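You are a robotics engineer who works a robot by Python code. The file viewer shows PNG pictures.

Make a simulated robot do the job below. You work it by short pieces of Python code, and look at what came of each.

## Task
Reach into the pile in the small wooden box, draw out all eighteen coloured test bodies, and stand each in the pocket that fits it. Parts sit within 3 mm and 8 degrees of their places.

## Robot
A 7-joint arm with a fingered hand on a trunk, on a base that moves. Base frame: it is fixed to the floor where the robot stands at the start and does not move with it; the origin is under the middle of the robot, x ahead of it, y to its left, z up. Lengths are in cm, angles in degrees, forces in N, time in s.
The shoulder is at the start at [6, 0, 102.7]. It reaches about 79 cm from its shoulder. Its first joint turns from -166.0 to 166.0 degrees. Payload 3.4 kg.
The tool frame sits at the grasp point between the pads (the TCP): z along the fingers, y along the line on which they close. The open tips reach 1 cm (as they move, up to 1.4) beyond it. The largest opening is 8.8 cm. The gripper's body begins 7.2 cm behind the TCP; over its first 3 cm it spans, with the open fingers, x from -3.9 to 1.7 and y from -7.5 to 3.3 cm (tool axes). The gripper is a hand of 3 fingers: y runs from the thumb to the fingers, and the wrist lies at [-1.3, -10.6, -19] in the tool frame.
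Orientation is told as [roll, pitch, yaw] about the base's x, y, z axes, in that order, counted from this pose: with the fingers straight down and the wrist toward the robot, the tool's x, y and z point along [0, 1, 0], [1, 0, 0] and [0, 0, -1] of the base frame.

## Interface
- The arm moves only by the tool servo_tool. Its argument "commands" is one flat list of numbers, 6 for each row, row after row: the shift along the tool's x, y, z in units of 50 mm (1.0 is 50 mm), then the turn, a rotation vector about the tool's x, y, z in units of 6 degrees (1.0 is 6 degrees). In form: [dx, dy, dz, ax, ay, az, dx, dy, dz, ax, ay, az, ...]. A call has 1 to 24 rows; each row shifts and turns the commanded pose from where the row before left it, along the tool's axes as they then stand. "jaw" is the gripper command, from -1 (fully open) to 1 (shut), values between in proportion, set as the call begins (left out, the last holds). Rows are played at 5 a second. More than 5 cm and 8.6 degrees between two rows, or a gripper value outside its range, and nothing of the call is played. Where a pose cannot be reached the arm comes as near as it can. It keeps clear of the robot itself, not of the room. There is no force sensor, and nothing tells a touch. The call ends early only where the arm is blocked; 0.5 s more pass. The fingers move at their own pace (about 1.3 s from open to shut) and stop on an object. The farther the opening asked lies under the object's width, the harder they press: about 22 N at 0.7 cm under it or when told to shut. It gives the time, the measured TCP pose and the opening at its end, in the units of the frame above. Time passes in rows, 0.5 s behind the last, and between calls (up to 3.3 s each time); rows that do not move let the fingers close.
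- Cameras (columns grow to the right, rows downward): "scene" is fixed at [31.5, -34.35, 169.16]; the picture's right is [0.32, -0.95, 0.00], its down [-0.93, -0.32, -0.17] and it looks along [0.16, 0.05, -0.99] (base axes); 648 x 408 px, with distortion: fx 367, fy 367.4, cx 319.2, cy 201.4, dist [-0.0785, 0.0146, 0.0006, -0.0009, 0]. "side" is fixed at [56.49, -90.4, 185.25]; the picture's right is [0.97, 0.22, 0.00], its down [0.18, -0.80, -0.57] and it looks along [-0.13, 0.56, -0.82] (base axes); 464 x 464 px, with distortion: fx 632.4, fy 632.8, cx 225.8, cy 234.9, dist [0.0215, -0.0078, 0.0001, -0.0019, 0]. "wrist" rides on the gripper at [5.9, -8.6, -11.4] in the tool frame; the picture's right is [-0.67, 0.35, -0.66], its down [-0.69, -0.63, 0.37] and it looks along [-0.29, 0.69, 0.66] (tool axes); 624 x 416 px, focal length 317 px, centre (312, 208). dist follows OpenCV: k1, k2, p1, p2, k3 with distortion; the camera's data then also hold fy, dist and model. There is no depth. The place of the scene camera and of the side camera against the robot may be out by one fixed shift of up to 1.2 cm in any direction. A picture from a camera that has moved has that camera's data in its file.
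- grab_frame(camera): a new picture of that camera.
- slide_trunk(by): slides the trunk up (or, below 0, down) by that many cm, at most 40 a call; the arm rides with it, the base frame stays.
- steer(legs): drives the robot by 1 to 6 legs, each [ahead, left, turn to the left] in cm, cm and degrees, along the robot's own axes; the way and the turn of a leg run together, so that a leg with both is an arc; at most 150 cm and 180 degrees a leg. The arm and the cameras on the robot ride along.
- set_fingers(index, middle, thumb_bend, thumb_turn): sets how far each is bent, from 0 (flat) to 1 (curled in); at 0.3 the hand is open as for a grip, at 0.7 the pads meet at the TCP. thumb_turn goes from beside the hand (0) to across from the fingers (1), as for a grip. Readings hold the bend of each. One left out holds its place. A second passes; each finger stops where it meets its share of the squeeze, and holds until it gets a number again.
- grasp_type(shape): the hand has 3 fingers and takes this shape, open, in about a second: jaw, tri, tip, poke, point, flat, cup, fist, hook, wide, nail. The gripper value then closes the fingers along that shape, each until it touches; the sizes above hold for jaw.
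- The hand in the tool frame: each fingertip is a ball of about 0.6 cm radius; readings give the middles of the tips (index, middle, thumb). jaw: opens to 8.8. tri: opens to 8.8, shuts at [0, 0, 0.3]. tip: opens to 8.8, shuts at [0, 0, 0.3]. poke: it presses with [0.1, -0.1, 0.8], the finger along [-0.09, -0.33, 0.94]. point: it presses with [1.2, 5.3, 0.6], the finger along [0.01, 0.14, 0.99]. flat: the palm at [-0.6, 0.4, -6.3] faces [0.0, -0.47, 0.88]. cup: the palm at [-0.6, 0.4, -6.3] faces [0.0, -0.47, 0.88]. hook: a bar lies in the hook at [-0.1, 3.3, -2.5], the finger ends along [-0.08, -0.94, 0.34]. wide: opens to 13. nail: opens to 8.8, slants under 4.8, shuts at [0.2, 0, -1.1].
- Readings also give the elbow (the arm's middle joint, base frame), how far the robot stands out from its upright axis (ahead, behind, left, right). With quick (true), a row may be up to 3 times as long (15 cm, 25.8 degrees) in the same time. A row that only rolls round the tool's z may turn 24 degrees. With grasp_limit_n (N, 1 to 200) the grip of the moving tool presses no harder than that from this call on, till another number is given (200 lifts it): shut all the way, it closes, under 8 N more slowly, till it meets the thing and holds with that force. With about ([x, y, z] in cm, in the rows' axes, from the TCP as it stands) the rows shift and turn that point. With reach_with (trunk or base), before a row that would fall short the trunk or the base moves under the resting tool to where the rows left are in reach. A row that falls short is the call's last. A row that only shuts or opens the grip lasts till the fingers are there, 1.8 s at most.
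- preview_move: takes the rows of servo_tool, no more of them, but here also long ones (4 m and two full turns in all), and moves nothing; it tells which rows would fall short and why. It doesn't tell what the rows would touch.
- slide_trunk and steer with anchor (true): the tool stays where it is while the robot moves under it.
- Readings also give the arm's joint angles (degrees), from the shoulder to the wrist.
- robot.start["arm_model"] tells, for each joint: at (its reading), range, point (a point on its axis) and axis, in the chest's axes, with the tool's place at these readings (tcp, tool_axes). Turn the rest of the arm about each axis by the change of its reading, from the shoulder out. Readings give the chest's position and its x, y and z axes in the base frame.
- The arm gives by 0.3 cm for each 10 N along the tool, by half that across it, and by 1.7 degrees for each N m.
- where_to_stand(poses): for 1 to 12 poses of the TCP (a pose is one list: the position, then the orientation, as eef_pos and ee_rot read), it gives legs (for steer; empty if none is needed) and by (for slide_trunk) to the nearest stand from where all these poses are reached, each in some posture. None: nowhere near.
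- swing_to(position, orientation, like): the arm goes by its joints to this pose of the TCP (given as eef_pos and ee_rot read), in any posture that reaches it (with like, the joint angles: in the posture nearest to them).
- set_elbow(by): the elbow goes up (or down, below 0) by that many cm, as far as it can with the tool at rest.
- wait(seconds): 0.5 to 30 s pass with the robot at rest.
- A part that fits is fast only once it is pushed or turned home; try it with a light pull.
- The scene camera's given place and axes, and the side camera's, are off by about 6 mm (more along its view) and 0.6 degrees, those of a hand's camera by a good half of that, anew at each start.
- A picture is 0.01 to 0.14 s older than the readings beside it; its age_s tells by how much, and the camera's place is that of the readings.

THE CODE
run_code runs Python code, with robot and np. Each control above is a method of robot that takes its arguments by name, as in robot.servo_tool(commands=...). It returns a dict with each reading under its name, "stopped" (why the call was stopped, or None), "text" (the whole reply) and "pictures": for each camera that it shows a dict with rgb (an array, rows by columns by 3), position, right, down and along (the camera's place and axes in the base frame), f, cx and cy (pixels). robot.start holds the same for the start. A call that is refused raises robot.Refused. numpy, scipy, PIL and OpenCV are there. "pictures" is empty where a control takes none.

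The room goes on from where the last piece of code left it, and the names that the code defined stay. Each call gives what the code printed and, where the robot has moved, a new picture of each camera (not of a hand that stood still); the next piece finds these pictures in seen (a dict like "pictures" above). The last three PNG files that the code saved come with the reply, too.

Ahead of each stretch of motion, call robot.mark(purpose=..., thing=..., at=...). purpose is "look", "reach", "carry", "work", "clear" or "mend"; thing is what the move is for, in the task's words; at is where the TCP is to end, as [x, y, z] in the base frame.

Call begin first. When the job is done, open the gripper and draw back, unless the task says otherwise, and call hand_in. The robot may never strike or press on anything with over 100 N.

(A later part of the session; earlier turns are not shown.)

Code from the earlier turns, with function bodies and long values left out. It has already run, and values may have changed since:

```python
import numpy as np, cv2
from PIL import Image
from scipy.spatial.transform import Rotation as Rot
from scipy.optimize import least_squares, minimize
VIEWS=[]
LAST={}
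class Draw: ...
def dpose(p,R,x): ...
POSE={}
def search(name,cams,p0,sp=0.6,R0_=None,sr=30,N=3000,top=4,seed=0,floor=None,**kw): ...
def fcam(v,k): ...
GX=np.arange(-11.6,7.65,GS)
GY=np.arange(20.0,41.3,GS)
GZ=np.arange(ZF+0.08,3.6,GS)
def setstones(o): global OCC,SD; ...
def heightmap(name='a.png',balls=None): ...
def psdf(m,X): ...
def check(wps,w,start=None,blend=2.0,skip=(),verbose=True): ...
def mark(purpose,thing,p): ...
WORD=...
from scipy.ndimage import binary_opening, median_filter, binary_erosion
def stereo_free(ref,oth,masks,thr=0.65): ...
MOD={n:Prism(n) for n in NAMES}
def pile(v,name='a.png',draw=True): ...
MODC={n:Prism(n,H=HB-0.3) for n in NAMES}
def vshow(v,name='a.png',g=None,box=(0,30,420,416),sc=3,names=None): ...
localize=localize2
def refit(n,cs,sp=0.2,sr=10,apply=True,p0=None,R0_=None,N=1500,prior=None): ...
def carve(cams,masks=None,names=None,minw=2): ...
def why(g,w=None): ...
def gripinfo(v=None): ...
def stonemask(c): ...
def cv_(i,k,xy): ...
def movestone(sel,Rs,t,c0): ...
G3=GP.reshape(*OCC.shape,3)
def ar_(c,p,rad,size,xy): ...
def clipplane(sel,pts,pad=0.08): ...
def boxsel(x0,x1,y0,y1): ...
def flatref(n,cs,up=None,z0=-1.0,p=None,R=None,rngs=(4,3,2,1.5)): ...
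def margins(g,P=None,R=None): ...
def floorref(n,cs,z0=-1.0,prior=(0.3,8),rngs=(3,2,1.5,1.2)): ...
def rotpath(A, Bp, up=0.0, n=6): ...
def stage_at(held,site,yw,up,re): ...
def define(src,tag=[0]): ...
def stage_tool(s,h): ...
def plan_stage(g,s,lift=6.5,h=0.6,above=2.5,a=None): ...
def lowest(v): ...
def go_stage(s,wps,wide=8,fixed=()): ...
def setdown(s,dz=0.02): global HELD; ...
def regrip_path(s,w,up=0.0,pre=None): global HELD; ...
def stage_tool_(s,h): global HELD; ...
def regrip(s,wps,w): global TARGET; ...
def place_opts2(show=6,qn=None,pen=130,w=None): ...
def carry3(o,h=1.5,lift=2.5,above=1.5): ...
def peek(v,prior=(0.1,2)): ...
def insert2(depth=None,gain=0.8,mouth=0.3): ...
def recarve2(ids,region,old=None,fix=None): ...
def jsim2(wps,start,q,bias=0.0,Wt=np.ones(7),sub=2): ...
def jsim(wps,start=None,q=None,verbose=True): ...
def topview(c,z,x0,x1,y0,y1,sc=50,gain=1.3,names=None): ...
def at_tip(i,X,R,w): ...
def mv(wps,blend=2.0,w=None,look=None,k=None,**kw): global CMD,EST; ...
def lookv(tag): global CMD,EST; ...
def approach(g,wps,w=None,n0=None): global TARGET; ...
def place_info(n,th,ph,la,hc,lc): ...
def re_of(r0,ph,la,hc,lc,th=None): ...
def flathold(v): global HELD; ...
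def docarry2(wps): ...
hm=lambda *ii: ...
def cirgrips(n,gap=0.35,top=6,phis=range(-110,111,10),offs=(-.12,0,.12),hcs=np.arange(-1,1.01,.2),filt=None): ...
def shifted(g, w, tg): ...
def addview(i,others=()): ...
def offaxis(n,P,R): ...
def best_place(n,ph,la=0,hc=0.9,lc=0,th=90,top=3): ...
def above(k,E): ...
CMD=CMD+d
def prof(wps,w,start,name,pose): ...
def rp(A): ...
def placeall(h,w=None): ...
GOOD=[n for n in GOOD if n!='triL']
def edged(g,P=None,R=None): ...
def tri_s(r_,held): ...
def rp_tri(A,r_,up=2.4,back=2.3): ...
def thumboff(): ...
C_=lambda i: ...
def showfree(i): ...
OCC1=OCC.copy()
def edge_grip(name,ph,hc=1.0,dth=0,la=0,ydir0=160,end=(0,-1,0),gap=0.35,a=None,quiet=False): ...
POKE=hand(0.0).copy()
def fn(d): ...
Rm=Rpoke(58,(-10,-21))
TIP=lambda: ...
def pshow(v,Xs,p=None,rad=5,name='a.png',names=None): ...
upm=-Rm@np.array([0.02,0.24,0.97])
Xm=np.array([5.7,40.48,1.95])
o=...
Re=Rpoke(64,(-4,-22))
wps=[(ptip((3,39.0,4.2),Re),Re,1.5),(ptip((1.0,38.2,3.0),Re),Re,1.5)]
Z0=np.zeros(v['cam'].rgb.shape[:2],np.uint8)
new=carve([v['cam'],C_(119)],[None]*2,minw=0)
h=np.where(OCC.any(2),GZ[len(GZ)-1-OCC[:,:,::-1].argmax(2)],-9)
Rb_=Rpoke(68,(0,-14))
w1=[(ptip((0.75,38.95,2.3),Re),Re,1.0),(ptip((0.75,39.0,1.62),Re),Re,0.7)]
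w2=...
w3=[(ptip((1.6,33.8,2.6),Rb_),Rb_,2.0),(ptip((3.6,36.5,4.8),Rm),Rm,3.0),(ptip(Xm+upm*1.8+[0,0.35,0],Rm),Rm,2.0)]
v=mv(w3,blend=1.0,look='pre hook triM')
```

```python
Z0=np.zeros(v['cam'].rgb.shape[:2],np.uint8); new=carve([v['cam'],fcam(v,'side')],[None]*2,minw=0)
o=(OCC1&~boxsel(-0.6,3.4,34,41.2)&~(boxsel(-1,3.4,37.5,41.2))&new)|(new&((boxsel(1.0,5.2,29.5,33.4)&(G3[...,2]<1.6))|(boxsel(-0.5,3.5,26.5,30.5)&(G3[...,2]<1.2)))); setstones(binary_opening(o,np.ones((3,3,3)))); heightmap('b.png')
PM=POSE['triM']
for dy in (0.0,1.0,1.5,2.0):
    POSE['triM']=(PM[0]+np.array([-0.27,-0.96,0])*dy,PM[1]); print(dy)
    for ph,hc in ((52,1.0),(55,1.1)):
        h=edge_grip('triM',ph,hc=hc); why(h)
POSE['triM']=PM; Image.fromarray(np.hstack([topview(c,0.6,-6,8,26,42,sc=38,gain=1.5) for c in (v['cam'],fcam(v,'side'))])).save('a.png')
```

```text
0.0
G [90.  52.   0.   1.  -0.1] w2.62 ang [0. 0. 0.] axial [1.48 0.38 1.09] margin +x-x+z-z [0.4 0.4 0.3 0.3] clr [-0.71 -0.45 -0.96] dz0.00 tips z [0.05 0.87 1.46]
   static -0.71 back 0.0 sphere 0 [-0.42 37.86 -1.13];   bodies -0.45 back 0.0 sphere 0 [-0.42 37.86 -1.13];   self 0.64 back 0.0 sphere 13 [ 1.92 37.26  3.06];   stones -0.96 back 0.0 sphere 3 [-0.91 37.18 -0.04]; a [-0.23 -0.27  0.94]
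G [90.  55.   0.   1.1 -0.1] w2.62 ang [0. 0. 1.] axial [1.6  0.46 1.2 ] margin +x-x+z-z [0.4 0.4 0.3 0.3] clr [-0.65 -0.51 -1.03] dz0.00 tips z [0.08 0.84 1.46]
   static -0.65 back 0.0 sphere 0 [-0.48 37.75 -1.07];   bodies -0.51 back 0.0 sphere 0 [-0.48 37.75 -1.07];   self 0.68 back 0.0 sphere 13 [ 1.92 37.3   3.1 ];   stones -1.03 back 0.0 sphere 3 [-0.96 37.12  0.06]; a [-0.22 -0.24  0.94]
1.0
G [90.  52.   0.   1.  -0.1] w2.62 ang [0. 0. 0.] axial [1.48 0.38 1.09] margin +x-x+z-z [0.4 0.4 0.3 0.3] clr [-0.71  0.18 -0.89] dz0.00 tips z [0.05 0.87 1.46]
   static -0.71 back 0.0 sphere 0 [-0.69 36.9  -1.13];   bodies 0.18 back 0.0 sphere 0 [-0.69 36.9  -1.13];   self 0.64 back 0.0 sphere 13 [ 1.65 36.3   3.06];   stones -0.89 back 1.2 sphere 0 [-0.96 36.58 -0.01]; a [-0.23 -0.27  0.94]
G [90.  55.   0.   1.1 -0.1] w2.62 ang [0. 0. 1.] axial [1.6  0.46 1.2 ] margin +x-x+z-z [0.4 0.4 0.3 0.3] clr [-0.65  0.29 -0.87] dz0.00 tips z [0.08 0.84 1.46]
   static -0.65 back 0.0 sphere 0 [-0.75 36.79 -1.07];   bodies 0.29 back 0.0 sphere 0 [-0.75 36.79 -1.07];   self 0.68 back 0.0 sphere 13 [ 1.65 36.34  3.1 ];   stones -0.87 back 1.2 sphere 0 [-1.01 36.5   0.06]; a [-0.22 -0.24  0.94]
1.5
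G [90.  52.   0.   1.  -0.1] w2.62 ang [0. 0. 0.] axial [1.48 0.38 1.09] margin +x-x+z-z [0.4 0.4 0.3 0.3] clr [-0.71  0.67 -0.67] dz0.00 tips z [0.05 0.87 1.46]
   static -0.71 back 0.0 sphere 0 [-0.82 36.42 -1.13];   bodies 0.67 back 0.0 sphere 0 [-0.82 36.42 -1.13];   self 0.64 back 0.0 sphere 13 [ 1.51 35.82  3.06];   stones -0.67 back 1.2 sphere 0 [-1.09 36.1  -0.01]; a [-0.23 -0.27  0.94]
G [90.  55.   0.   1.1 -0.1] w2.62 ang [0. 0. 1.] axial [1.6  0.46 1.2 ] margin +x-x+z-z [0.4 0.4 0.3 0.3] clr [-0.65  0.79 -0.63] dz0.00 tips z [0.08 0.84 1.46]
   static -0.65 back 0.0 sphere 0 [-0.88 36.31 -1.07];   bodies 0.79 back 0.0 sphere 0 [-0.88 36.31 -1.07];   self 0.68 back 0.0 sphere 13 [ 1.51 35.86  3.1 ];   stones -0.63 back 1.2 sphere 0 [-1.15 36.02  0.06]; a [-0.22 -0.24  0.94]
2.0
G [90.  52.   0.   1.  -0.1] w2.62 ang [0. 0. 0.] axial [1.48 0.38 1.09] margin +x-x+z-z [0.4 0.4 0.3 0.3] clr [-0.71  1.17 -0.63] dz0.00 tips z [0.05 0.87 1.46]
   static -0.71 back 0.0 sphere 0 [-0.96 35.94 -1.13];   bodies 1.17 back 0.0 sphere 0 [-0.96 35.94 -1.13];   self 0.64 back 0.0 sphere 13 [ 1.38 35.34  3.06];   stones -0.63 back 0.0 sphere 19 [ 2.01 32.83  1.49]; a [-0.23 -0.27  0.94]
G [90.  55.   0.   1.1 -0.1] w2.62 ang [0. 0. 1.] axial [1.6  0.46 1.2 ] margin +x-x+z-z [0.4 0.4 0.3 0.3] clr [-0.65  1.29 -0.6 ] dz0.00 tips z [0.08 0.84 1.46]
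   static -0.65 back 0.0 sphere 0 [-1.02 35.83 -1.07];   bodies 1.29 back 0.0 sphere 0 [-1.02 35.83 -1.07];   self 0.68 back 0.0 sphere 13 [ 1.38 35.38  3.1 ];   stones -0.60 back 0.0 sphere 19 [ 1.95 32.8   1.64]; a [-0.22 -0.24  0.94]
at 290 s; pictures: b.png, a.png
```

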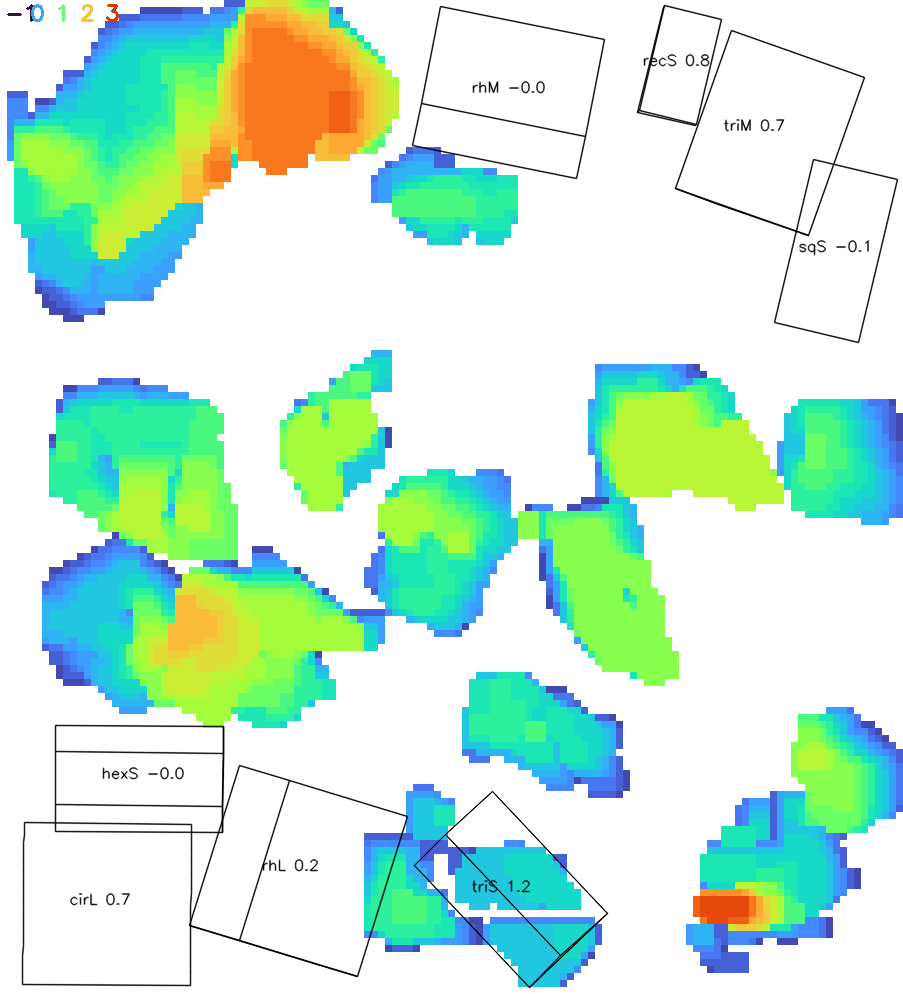

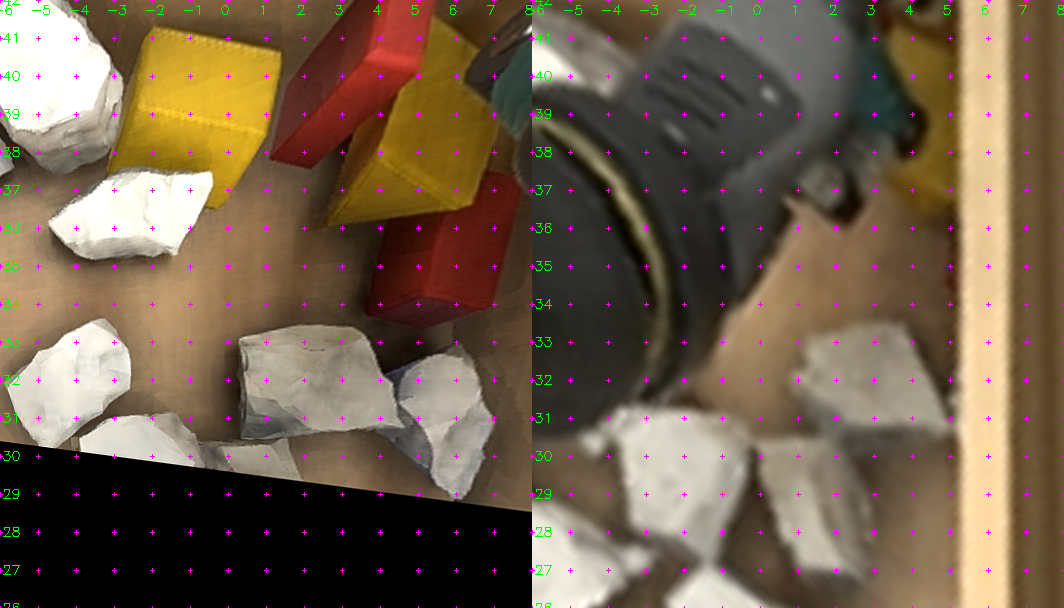

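```python
SHAPE='jaw'
for dy in (0.0,0.8,1.4,2.0):
    POSE['triM']=(PM[0]+np.array([-0.27,-0.96,0])*dy,PM[1]); print(dy)
    for ph,hc in ((54,1.05),):
        h=edge_grip('triM',ph,hc=hc); why(h)
POSE['triM']=PM; SHAPE='poke'
```

```text
0.0
G [90.   54.    0.    1.05 -0.1 ] w2.62 ang [0. 0. 1.] axial [1.54 0.41 1.14] margin +x-x+z-z [0.4 0.4 0.3 0.3] clr [ 0.25 -0.6   0.16] dz0.00 tips z [0.07 0.85 1.46]
   static 0.25 back 0.0 sphere 2 [ 6.68 36.49  1.57];   bodies -0.60 back 0.0 sphere 1 [ 2.63 38.71  0.75];   self 0.13 back 2.0 sphere 0 [ 2.11 37.03  1.85];   stones 0.16 back 0.0 sphere 4 [-0.13 36.56  1.57]; a [-0.22 -0.25  0.94]
0.8
G [90.   54.    0.    1.05 -0.1 ] w2.62 ang [0. 0. 1.] axial [1.54 0.41 1.14] margin +x-x+z-z [0.4 0.4 0.3 0.3] clr [0.39 0.11 0.26] dz0.00 tips z [0.07 0.85 1.46]
   static 0.39 back 0.0 sphere 0 [ 2.34 36.77 -0.03];   bodies 0.11 back 0.0 sphere 2 [ 6.46 35.73  1.57];   self 0.13 back 2.0 sphere 0 [ 1.89 36.27  1.85];   stones 0.26 back 0.0 sphere 5 [ 0.1  36.08  1.12]; a [-0.22 -0.25  0.94]
1.4
G [90.   54.    0.    1.05 -0.1 ] w2.62 ang [0. 0. 1.] axial [1.54 0.41 1.14] margin +x-x+z-z [0.4 0.4 0.3 0.3] clr [0.39 0.11 0.41] dz0.00 tips z [0.07 0.85 1.46]
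   static 0.39 back 0.0 sphere 0 [ 2.18 36.19 -0.03];   bodies 0.11 back 0.0 sphere 2 [ 6.3  35.15  1.57];   self 0.13 back 2.0 sphere 0 [ 1.73 35.69  1.85];   stones 0.41 back 0.0 sphere 5 [-0.06 35.5   1.12]; a [-0.22 -0.25  0.94]
2.0
G [90.   54.    0.    1.05 -0.1 ] w2.62 ang [0. 0. 1.] axial [1.54 0.41 1.14] margin +x-x+z-z [0.4 0.4 0.3 0.3] clr [0.39 0.11 0.66] dz0.00 tips z [0.07 0.85 1.46]
   static 0.39 back 0.0 sphere 0 [ 2.01 35.61 -0.03];   bodies 0.11 back 0.0 sphere 2 [ 6.14 34.57  1.57];   self 0.13 back 2.0 sphere 0 [ 1.57 35.11  1.85];   stones 0.66 back 0.0 sphere 6 [ 0.22 35.21  0.68]; a [-0.22 -0.25  0.94]
at 290 s; pictures: none, as the robot has not moved
```

```python
POKE[0,:3]=(1.17,5.24,0.0)
for x,y in ((5.5,40.5),(5.7,40.5),(5.9,40.45)):
    zs=np.arange(0.5,2.6,0.02); X=np.c_[0*zs+x,0*zs+y,zs]; c=psdf(MOD['triM'],(X-PM[0])@PM[1])-0.58; print(x,y,'zmin',zs[c<0.0].max() if (c<0).any() else None,'min %.2f'%c.min())
Xm=np.array([5.7,40.47,1.85]); pwhy(Xm,Rm); dm=np.array([-0.27,-0.96,0])
w1=[(ptip(Xm+[-0.1,0,0.9],Rm),Rm,0.8),(ptip(Xm,Rm),Rm,0.5)]
mv(w1,blend=0.2,k=0.7); print(TIP(),LAST['fingertips'][0])
mark('work',WORD['triM'],ptip(Xm+dm*1.6,Rm)); v=mv([(ptip(Xm+dm*1.6+[0,0,-0.1],Rm),Rm,0.55)],blend=0.1,look='push triM'); print(TIP(),LAST['fingertips'][0])
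POSE['triM']=(PM[0]+dm*1.4,PM[1]); refit('triM',[v['cam'],fcam(v,'side')],0.4,10); pshow(v,[Xm],p=(4,37,1),rad=6,names=['triM','sqS','recS','rhM'])
```

```text
5.5 40.5 zmin 2.0200000000000014 min -0.14
5.7 40.5 zmin 1.8800000000000012 min -0.08
5.9 40.45 zmin 1.7800000000000011 min -0.06
[ 5.7  40.47  1.85]  static tip 0.13 rest 0.24@3; bodies tip -0.04 rest 0.56@20; stones tip 6.52 rest 2.98@11;
rows 4 t 291.3 at [ 4.13 35.41  0.91] err [ 0.22 -0.07 -0.11] deg 0.32 w 8.05 q [-5, 39, 15, 108, -89, -21, 53]
[ 5.74 40.43  1.8 ] [1.11, 5.22, 0.05]
rows 3 t 292.4 at [ 3.68 33.95  0.82] err [ 0.21  0.01 -0.1 ] deg 0.32 w 0.0 q [-3, 38, 15, 110, -88, -22, 50]
loc n=52/65 F [ 3.48 34.17  0.73] vs reading [-0.16  0.22 -0.09] sd [0.07 0.09 0.03]
view 122 true-est [ 0.    0.23 -0.18] true-CMD [-0.02  0.3  -0.11]
[ 5.34 39.22  1.6 ] [1.14, 5.33, -0.04]
triM 1.0 at [ 3.21 37.31  1.08] moved [-1.04  0.22  0.33] axis [-0.6  -0.78  0.19] [(115, 250), (2, 170)] zmin -0.86
at 292 s; pictures: scene, wrist, side, a.png
```

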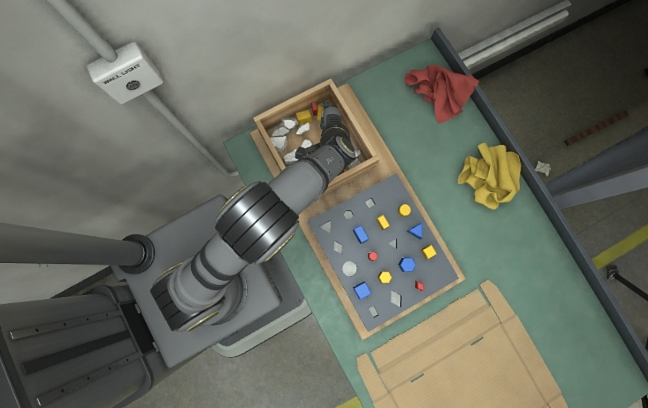

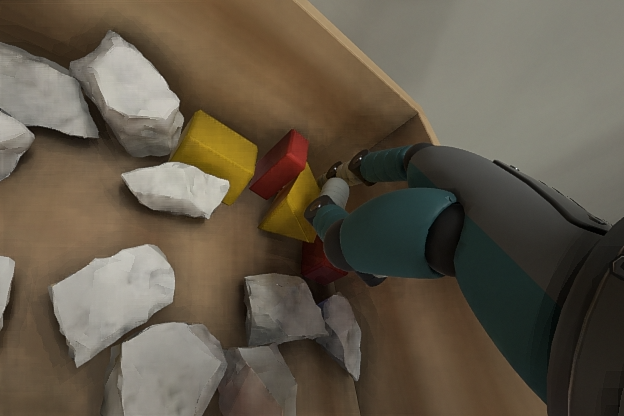

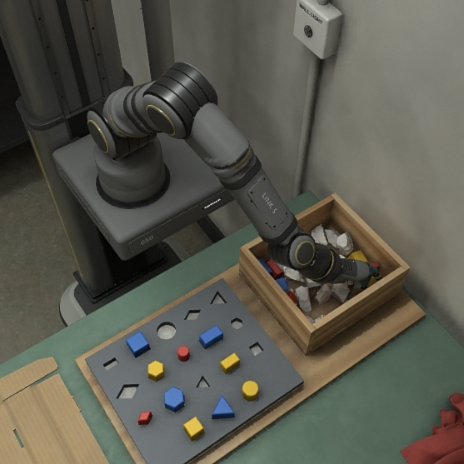

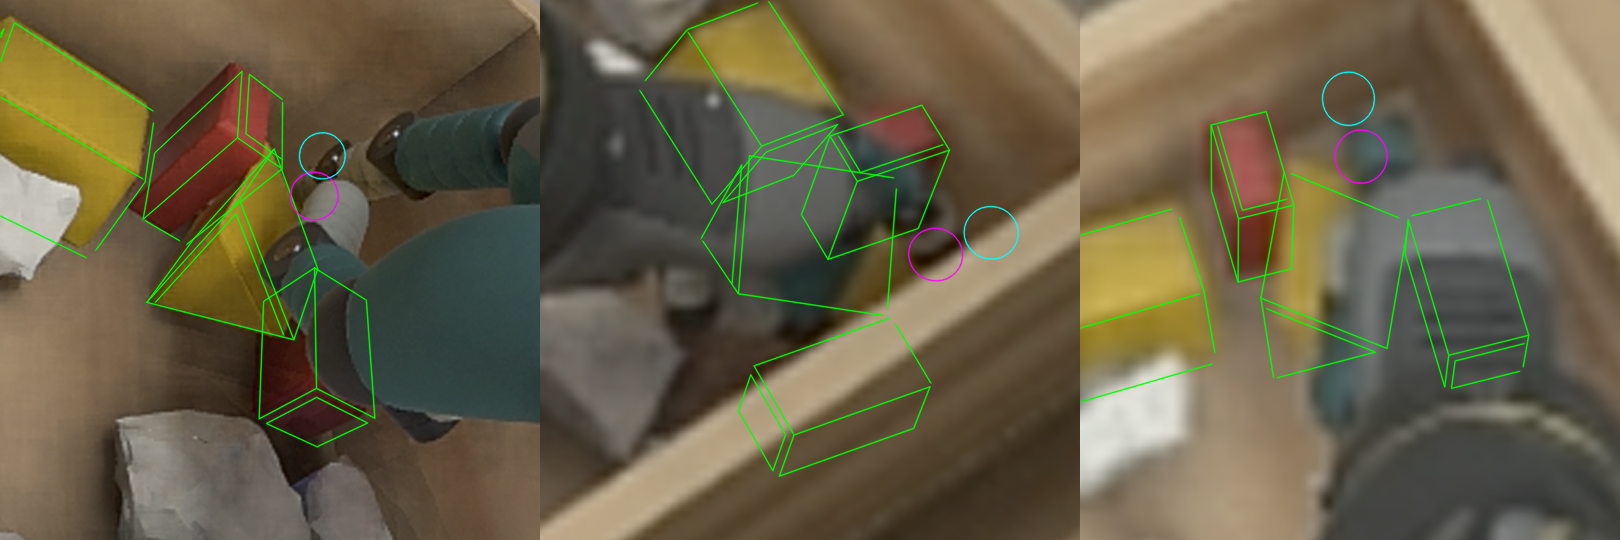

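```python
import inspect
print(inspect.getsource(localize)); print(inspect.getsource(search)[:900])
GOOD=[n for n in GOOD if n not in('triM','sqS')]
v=VIEWS[122]; print(v['F'][0]); localize(v); print(v['F'][0],v['ngood'],v['sd'],'CMD',CMD)
POSE['triM']=PM
cs=[v['cam'],fcam(v,'side'),fcam(v,'scene')]
d=Draw(v['cam'],(0,0,624,416),2.5,1.3); d.save('b.png')
pile(v,'c.png',draw=False)
vshow(v,'a.png',names=['triM','sqS','recS','rhM'])
```

```text
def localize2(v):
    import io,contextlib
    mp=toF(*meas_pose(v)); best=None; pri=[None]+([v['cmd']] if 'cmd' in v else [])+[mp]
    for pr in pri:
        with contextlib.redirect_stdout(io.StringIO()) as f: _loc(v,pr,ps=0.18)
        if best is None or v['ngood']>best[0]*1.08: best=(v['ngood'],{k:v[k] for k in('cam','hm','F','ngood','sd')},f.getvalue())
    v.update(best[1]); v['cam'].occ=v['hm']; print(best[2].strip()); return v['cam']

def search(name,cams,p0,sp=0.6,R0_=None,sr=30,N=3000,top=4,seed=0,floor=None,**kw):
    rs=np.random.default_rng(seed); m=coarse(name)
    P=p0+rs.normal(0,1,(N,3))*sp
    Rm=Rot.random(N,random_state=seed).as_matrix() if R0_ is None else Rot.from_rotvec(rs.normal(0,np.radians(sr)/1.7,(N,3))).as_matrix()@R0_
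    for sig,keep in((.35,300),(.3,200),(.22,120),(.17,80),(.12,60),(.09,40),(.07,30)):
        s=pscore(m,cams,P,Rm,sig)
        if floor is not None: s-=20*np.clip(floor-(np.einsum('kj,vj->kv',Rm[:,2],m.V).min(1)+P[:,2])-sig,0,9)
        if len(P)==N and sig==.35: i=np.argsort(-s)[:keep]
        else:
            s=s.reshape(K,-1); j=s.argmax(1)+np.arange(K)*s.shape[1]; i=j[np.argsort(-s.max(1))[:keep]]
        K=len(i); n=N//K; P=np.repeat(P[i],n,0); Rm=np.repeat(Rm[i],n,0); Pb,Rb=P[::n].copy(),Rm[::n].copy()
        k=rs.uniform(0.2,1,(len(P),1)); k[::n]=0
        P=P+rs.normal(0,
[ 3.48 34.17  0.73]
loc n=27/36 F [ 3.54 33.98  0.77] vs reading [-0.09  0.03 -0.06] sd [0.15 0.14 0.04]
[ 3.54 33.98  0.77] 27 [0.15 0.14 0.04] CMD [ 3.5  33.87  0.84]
at 292 s; pictures: b.png, c.png, a.png
```

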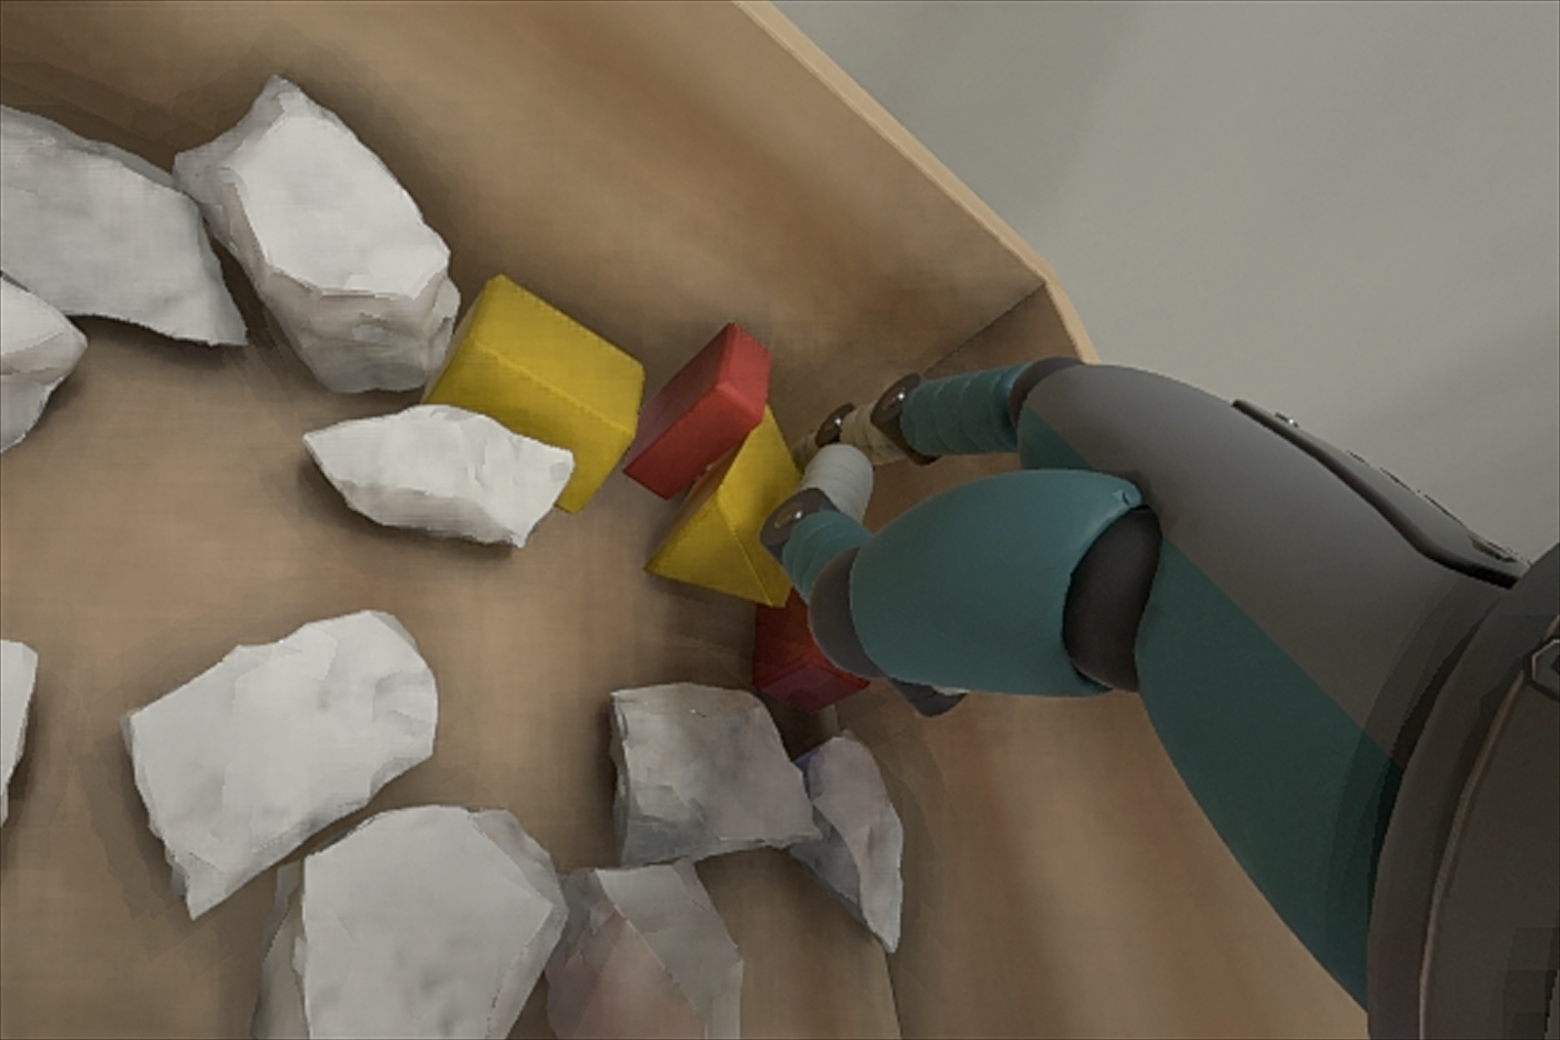

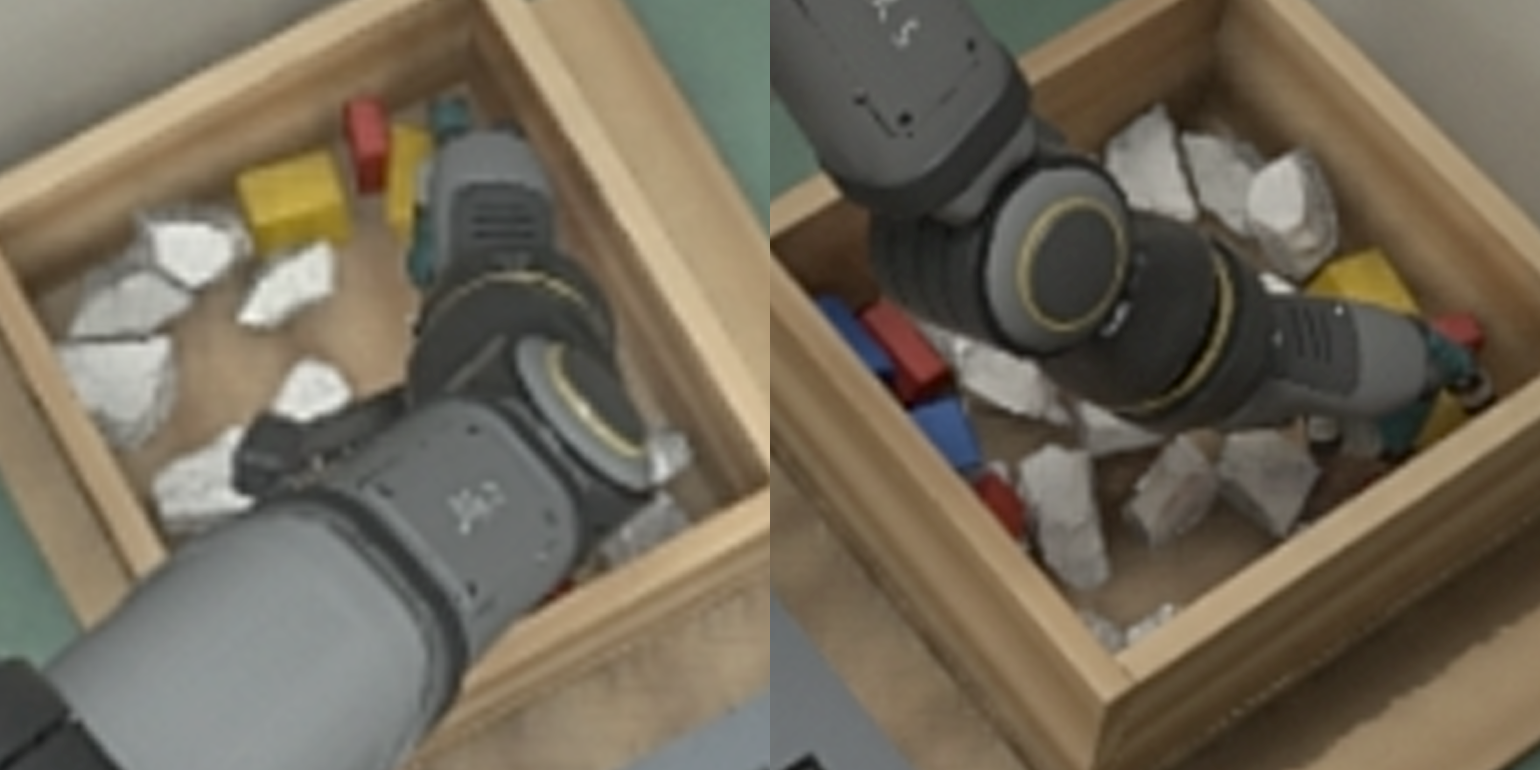

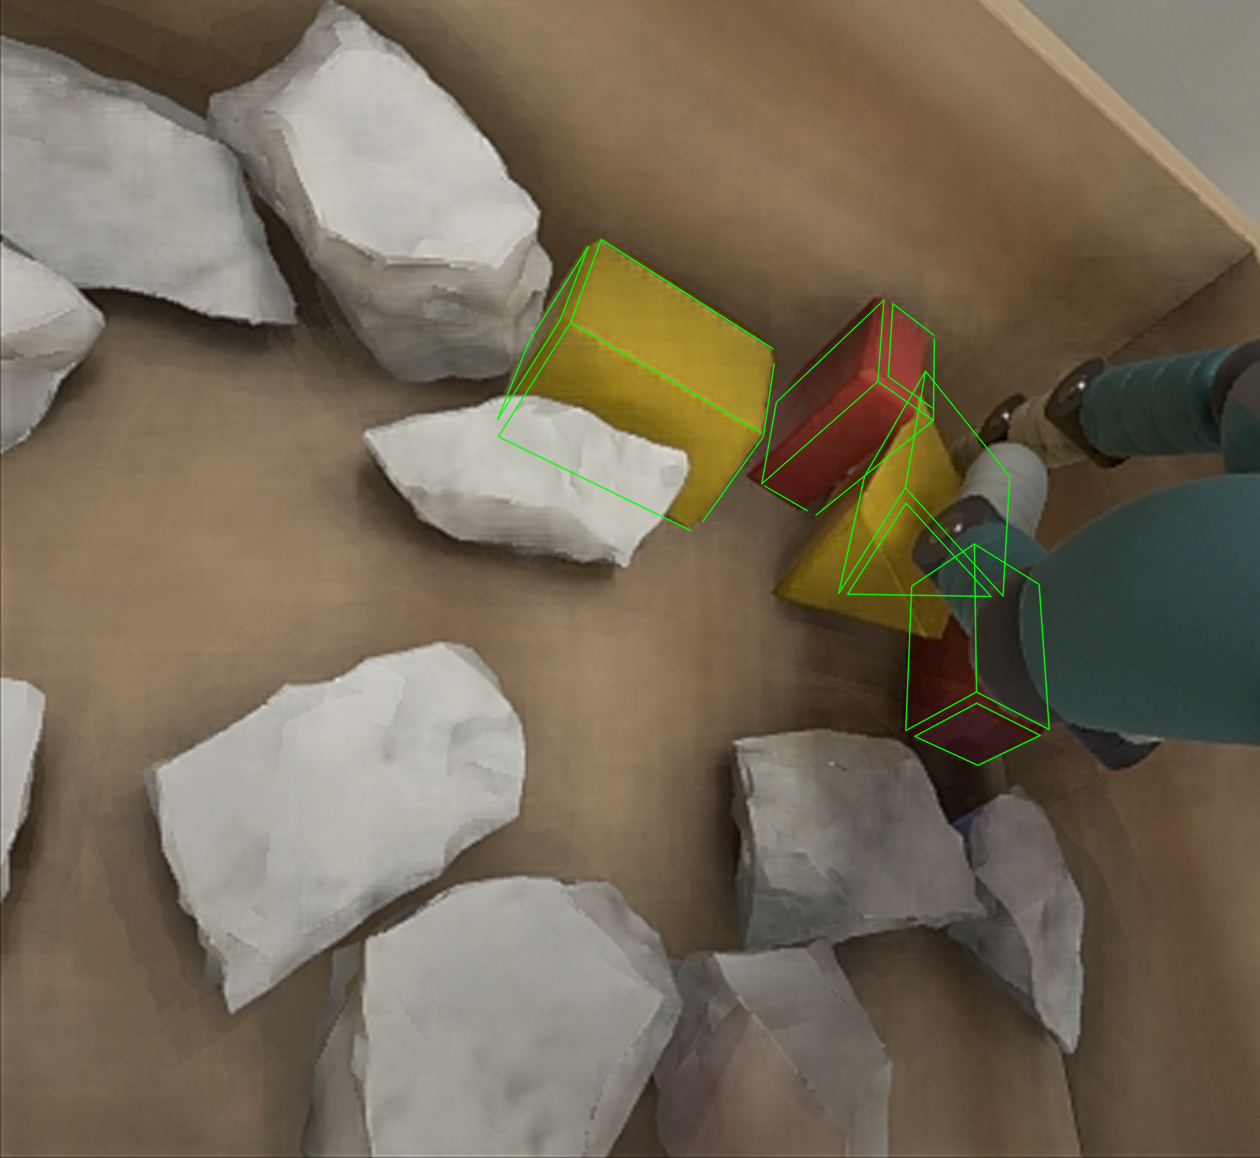

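```python
EST=v['F']
res=[]
for dx,dy,yw in [(-0.6,-1.2,-10),(-0.5,-0.8,0),(-0.8,-1.4,-20)]:
    POSE['triM']=(PM[0]+[dx,dy,0],Rot.from_euler('z',yw,degrees=True).as_matrix()@PM[1])
    floorref('triM',cs,prior=(0.6,20),rngs=(6,4,3,2,1.5)); res.append(POSE['triM'])
d=Draw(v['cam'],(230,110,380,300),7,1.4); d.save('b.png')
print(MODC['triM'].V@PM[1].T+PM[0])
```

```text
triM [ 3.72 37.06  0.82] moved [-0.31 -0.18  0.07] 5.6 [-0.7  -0.71 -0.05] [(85, 247), (6, 167), (10, 170)]
triM [ 3.78 37.18  0.95] moved [-0.35 -0.46  0.2 ] 12.3 [-0.68 -0.72  0.15] [(84, 250), (7, 170), (14, 170)]
triM [ 3.61 37.46  0.64] moved [-0.22  0.42 -0.1 ] 10.7 [-0.61 -0.79 -0.  ] [(123, 250), (8, 167), (37, 170)]
[[ 3.71 37.02 -0.99]
 [ 5.69 36.32  1.28]
 [ 2.84 37.33  1.97]
 [ 4.81 40.12 -1.  ]
 [ 6.79 39.42  1.28]
 [ 3.94 40.43  1.96]]
at 292 s; pictures: b.png
```

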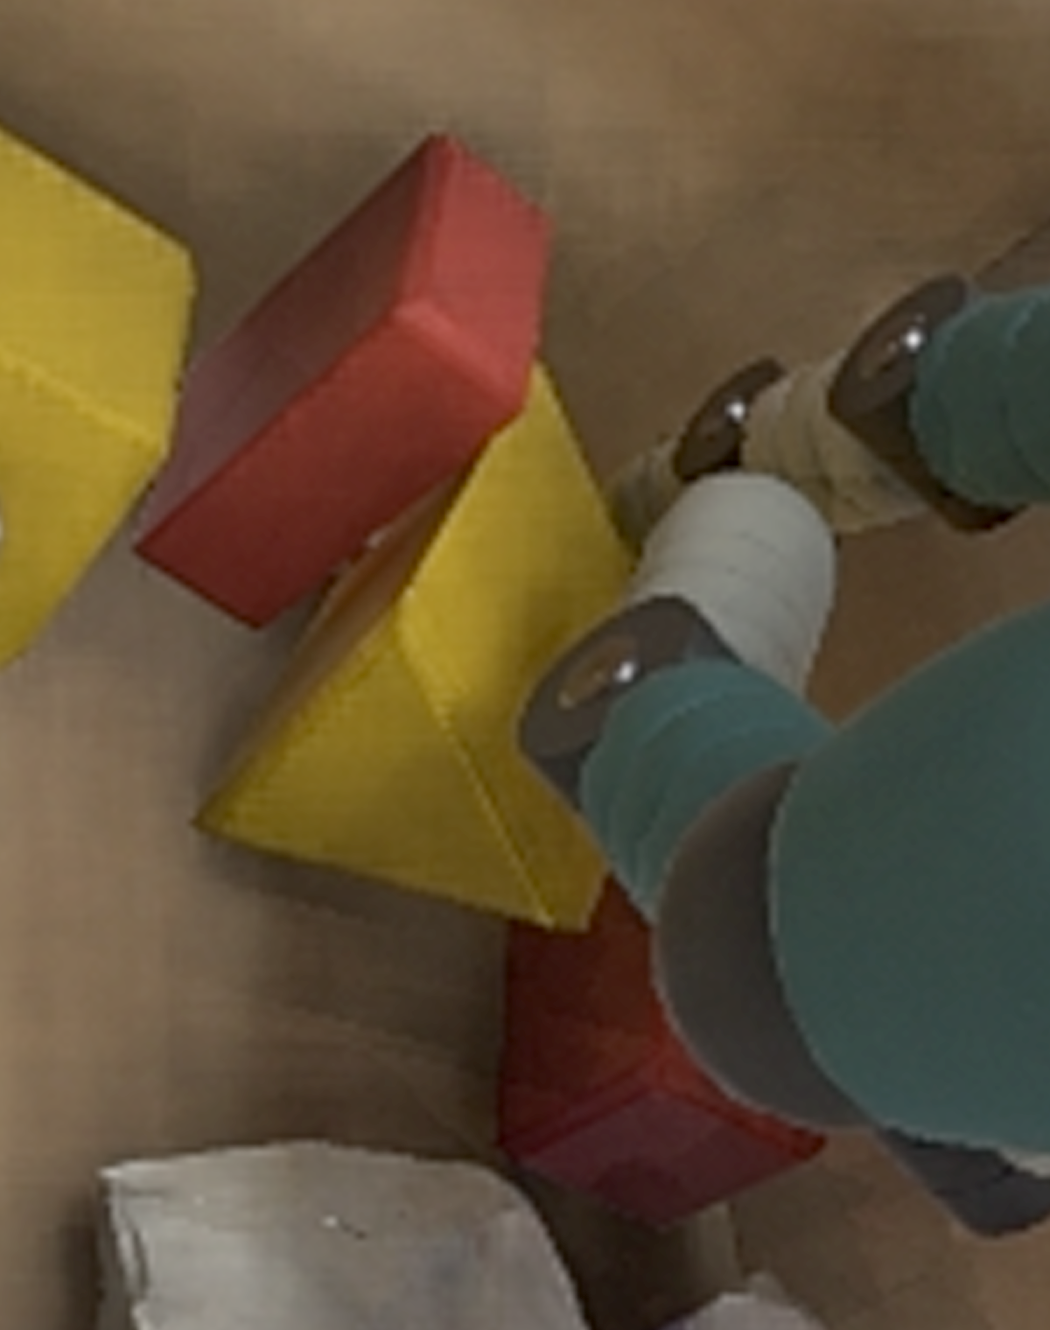

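```python
def cfit(n,c,uv,idx,p,R,z0=-1.0,zw=20,others=()):
    m=MODC[n]; uv=np.array(uv,float)
    def res(x):
        pp,RR=dpose(p,R,x); V=m.V@RR.T+pp; return np.r_[(c.proj(V[idx])-uv).ravel(),(V[:,2].min()-z0)*zw]
    o=least_squares(res,np.zeros(6)); pp,RR=dpose(p,R,o.x); print(pp,RR[:,2],o.fun.round(1)); print(m.V@RR.T+pp); return pp,RR
uv=np.array([(190,822),(583,932),(395,608),(535,352)])/7+[230,110]-0.5
POSE['triM']=cfit('triM',v['cam'],uv,[0,1,2,5],*res[2])
floorref('triM',cs,prior=(0.2,5),rngs=(2,1.5,1.2)); print(MODC['triM'].V@POSE['triM'][1].T+POSE['triM'][0])
floorref('recS',cs,prior=(0.2,8),rngs=(4,3,2,1.5,1.2))
vshow(v,'a.png',names=['triM','sqS','recS','rhM'],box=(130,80,400,310),sc=5); pile(v,'c.png'); print(TIP())
```

```text
[ 3.49 37.57  0.76] [-0.49 -0.87 -0.07] [-0.1  0.5 -0.1  0.2  0.2 -0.3  0.2 -0.6 -0.3]
[[ 2.14 36.59 -1.01]
 [ 4.21 35.25  0.88]
 [ 1.67 36.6   2.05]
 [ 3.77 39.44 -0.77]
 [ 5.83 38.1   1.12]
 [ 3.3  39.45  2.29]]
triM [ 3.61 37.64  0.64] moved [ 0.12  0.06 -0.11] 4.4 [-0.6 -0.8 -0. ] [(120, 250), (9, 167), (50, 170)]
[[ 2.16 36.59 -1.  ]
 [ 4.29 35.32  0.86]
 [ 1.84 36.78  2.08]
 [ 3.85 39.41 -1.  ]
 [ 5.97 38.14  0.86]
 [ 3.53 39.6   2.08]]
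recS [ 2.67 39.78  0.8 ] moved [-0.23 -0.04 -0.01] 2.3 [0.02 0.   1.  ] [(113, 189), (18, 193), (109, 193)]
[ 5.41 39.02  1.64]
at 292 s; pictures: a.png, c.png
```

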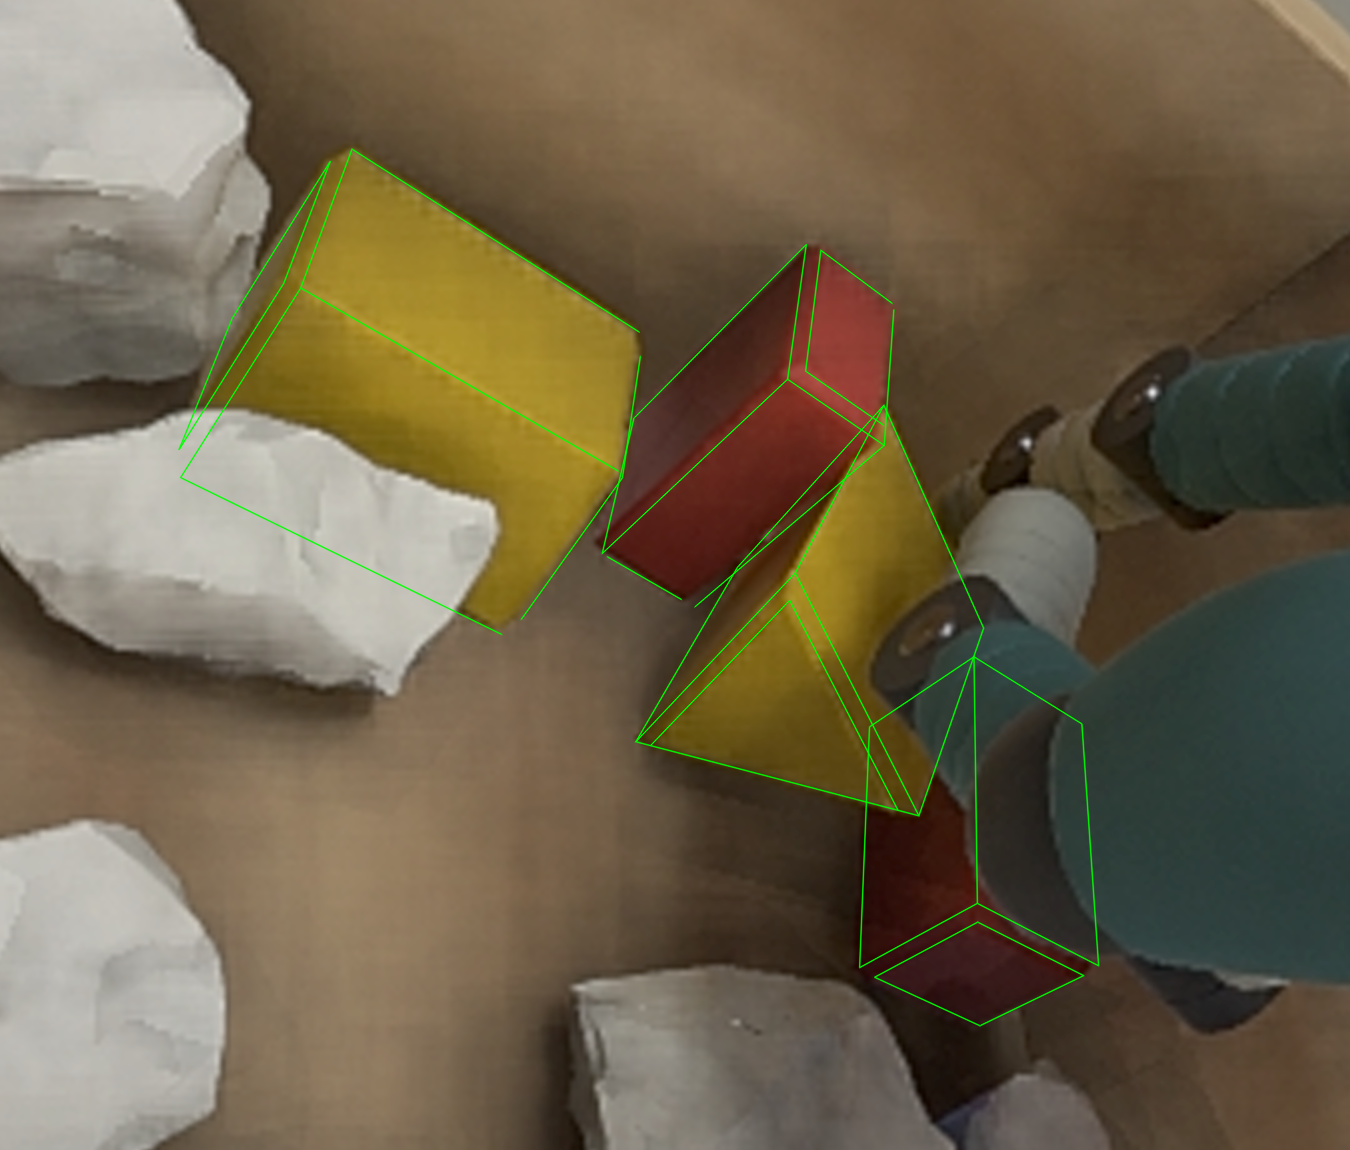

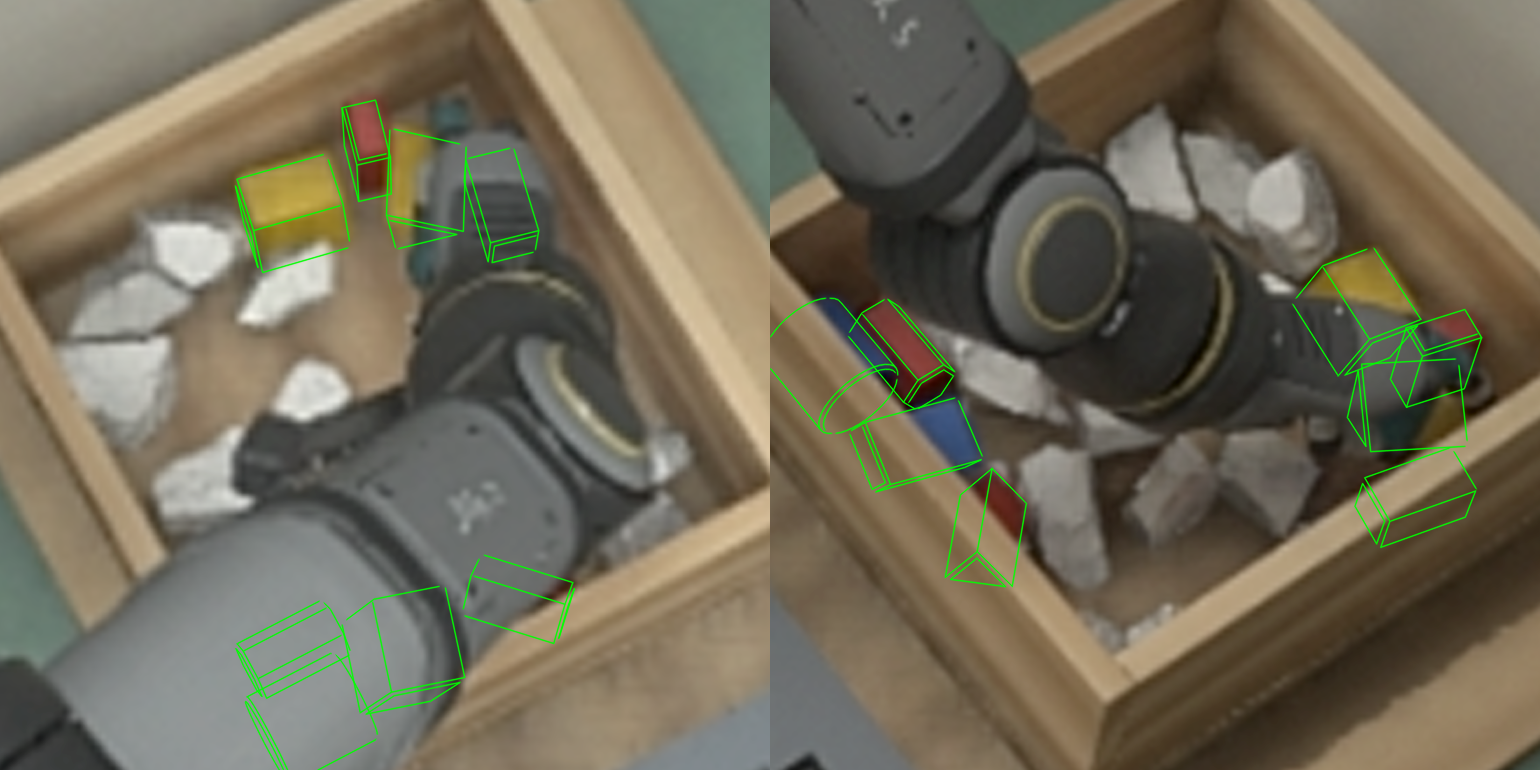

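```python
SHAPE='jaw'
floorref('sqS',cs,prior=(0.1,3),rngs=(2,1.5,1.2)); print(MODC['sqS'].V@POSE['sqS'][1].T+POSE['sqS'][0])
for ph in (40,48,54,60):
  for hc in (1.05,1.25):
    try:
        h=edge_grip('triM',ph,hc=hc,ydir0=143,end=(-0.6,-0.8,0),gap=0.3); why(h)
    except Exception as e: print(ph,hc,e)
SHAPE='poke'
```

```text
sqS [ 6.23 35.84 -0.08] moved [-0. -0.  0.] 0.0 [ 0.  1. -0.] [(2, 193), (0, 191), (0, 193)]
[[ 6.75 34.03 -1.01]
 [ 6.75 34.03  0.84]
 [ 4.95 34.46  0.84]
 [ 4.95 34.46 -1.01]
 [ 7.52 37.23 -1.01]
 [ 7.52 37.23  0.84]
 [ 5.71 37.66  0.84]
 [ 5.71 37.66 -1.01]]
G [90.   40.    0.    1.05 -0.12] w2.62 ang [0. 0. 1.] axial [1.44 0.55 1.12] margin +x-x+z-z [0.3 0.3 0.4 0.4] clr [-2.2  -0.49 -0.54] dz0.00 tips z [0.12 1.2  0.94]
   static -1.90 back 0.0 sphere 70 [ 4.43 19.29  5.38];   bodies -0.49 back 0.0 sphere 2 [ 5.29 35.32  0.98];   self 0.23 back 1.2 sphere 0 [ 1.09 36.87  1.17];   stones -0.54 back 0.0 sphere 6 [-0.43 36.94  0.79]; a [-0.25 -0.34  0.91]
G [90.   40.    0.    1.25 -0.12] w2.62 ang [0. 0. 1.] axial [1.64 0.75 1.32] margin +x-x+z-z [0.3 0.3 0.4 0.3] clr [-2.03 -0.49 -0.62] dz0.00 tips z [0.12 1.2  0.94]
   static -1.73 back 0.0 sphere 70 [ 4.33 19.12  5.38];   bodies -0.49 back 0.0 sphere 2 [ 5.19 35.15  0.98];   self 0.25 back 0.0 sphere 2 [ 5.19 35.15  0.98];   stones -0.62 back 0.0 sphere 6 [-0.53 36.77  0.79]; a [-0.25 -0.34  0.91]
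G [90.   48.    0.    1.05 -0.1 ] w2.62 ang [0. 0. 0.] axial [1.5  0.47 1.13] margin +x-x+z-z [0.4 0.4 0.3 0.3] clr [-1.95 -0.49 -0.42] dz0.00 tips z [0.16 1.1  0.93]
   static -1.65 back 0.0 sphere 70 [ 4.54 19.93  7.3 ];   bodies -0.49 back 0.0 sphere 2 [ 5.29 35.31  0.97];   self 0.22 back 1.2 sphere 0 [ 1.09 36.89  1.24];   stones -0.42 back 0.0 sphere 6 [-0.41 37.01  0.99]; a [-0.23 -0.28  0.93]
G [90.   48.    0.    1.25 -0.1 ] w2.62 ang [6. 0. 0.] axial [1.7  0.67 1.33] margin +x-x+z-z [0.3 0.4 0.3 0.3] clr [-1.97 -0.49 -0.48] dz0.00 tips z [0.16 1.1  0.93]
   static -1.67 back 0.0 sphere 70 [ 4.44 19.76  7.3 ];   bodies -0.49 back 0.0 sphere 2 [ 5.18 35.14  0.97];   self 0.25 back 0.0 sphere 2 [ 5.18 35.14  0.97];   stones -0.48 back 0.0 sphere 6 [-0.51 36.84  0.99]; a [-0.23 -0.28  0.93]
G [90.   54.    0.    1.05 -0.1 ] w2.62 ang [0. 0. 1.] axial [1.54 0.41 1.14] margin +x-x+z-z [0.4 0.4 0.3 0.3] clr [-0.49 -0.48 -0.28] dz0.00 tips z [0.21 1.04 0.94]
   static -0.19 back 0.0 sphere 70 [ 4.72 20.56  8.69];   bodies -0.48 back 0.0 sphere 2 [ 5.28 35.3   0.98];   self 0.22 back 1.2 sphere 0 [ 1.09 36.91  1.32];   stones -0.28 back 0.0 sphere 6 [-0.39 37.09  1.15]; a [-0.2  -0.24  0.95]
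G [90.   54.    0.    1.25 -0.1 ] w2.61 ang [10.  0.  1.] axial [1.74 0.61 1.34] margin +x-x+z-z [0.2 0.4 0.3 0.3] clr [-0.54 -0.48 -0.33] dz0.00 tips z [0.21 1.04 0.94]
   static -0.24 back 0.0 sphere 70 [ 4.62 20.39  8.69];   bodies -0.48 back 0.0 sphere 2 [ 5.18 35.13  0.98];   self 0.25 back 0.0 sphere 2 [ 5.18 35.13  0.98];   stones -0.33 back 0.0 sphere 6 [-0.49 36.91  1.15]; a [-0.2  -0.24  0.95]
G [90.   60.    0.    1.05 -0.08] w2.62 ang [0. 0. 0.] axial [1.58 0.37 1.15] margin +x-x+z-z [0.4 0.5 0.3 0.3] clr [ 0.63 -0.49 -0.15] dz0.00 tips z [0.24 0.95 0.93]
   static 0.63 back 0.0 sphere 0 [ 1.31 37.17  0.21];   bodies -0.49 back 0.0 sphere 2 [ 5.28 35.29  0.97];   self 0.22 back 1.2 sphere 0 [ 1.1  36.94  1.37];   stones -0.15 back 0.0 sphere 6 [-0.36 37.17  1.28]; a [-0.18 -0.19  0.96]
G [90.   60.    0.    1.25 -0.08] w2.61 ang [13.  0.  0.] axial [1.78 0.57 1.35] margin +x-x+z-z [0.1 0.5 0.3 0.3] clr [ 0.63 -0.49 -0.19] dz0.00 tips z [0.24 0.95 0.93]
   static 0.63 back 0.0 sphere 0 [ 1.22 37.    0.21];   bodies -0.49 back 0.0 sphere 2 [ 5.18 35.12  0.97];   self 0.25 back 0.0 sphere 2 [ 5.18 35.12  0.97];   stones -0.19 back 0.0 sphere 6 [-0.46 37.    1.28]; a [-0.18 -0.19  0.96]
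at 292 s; pictures: none, as the robot has not moved
```

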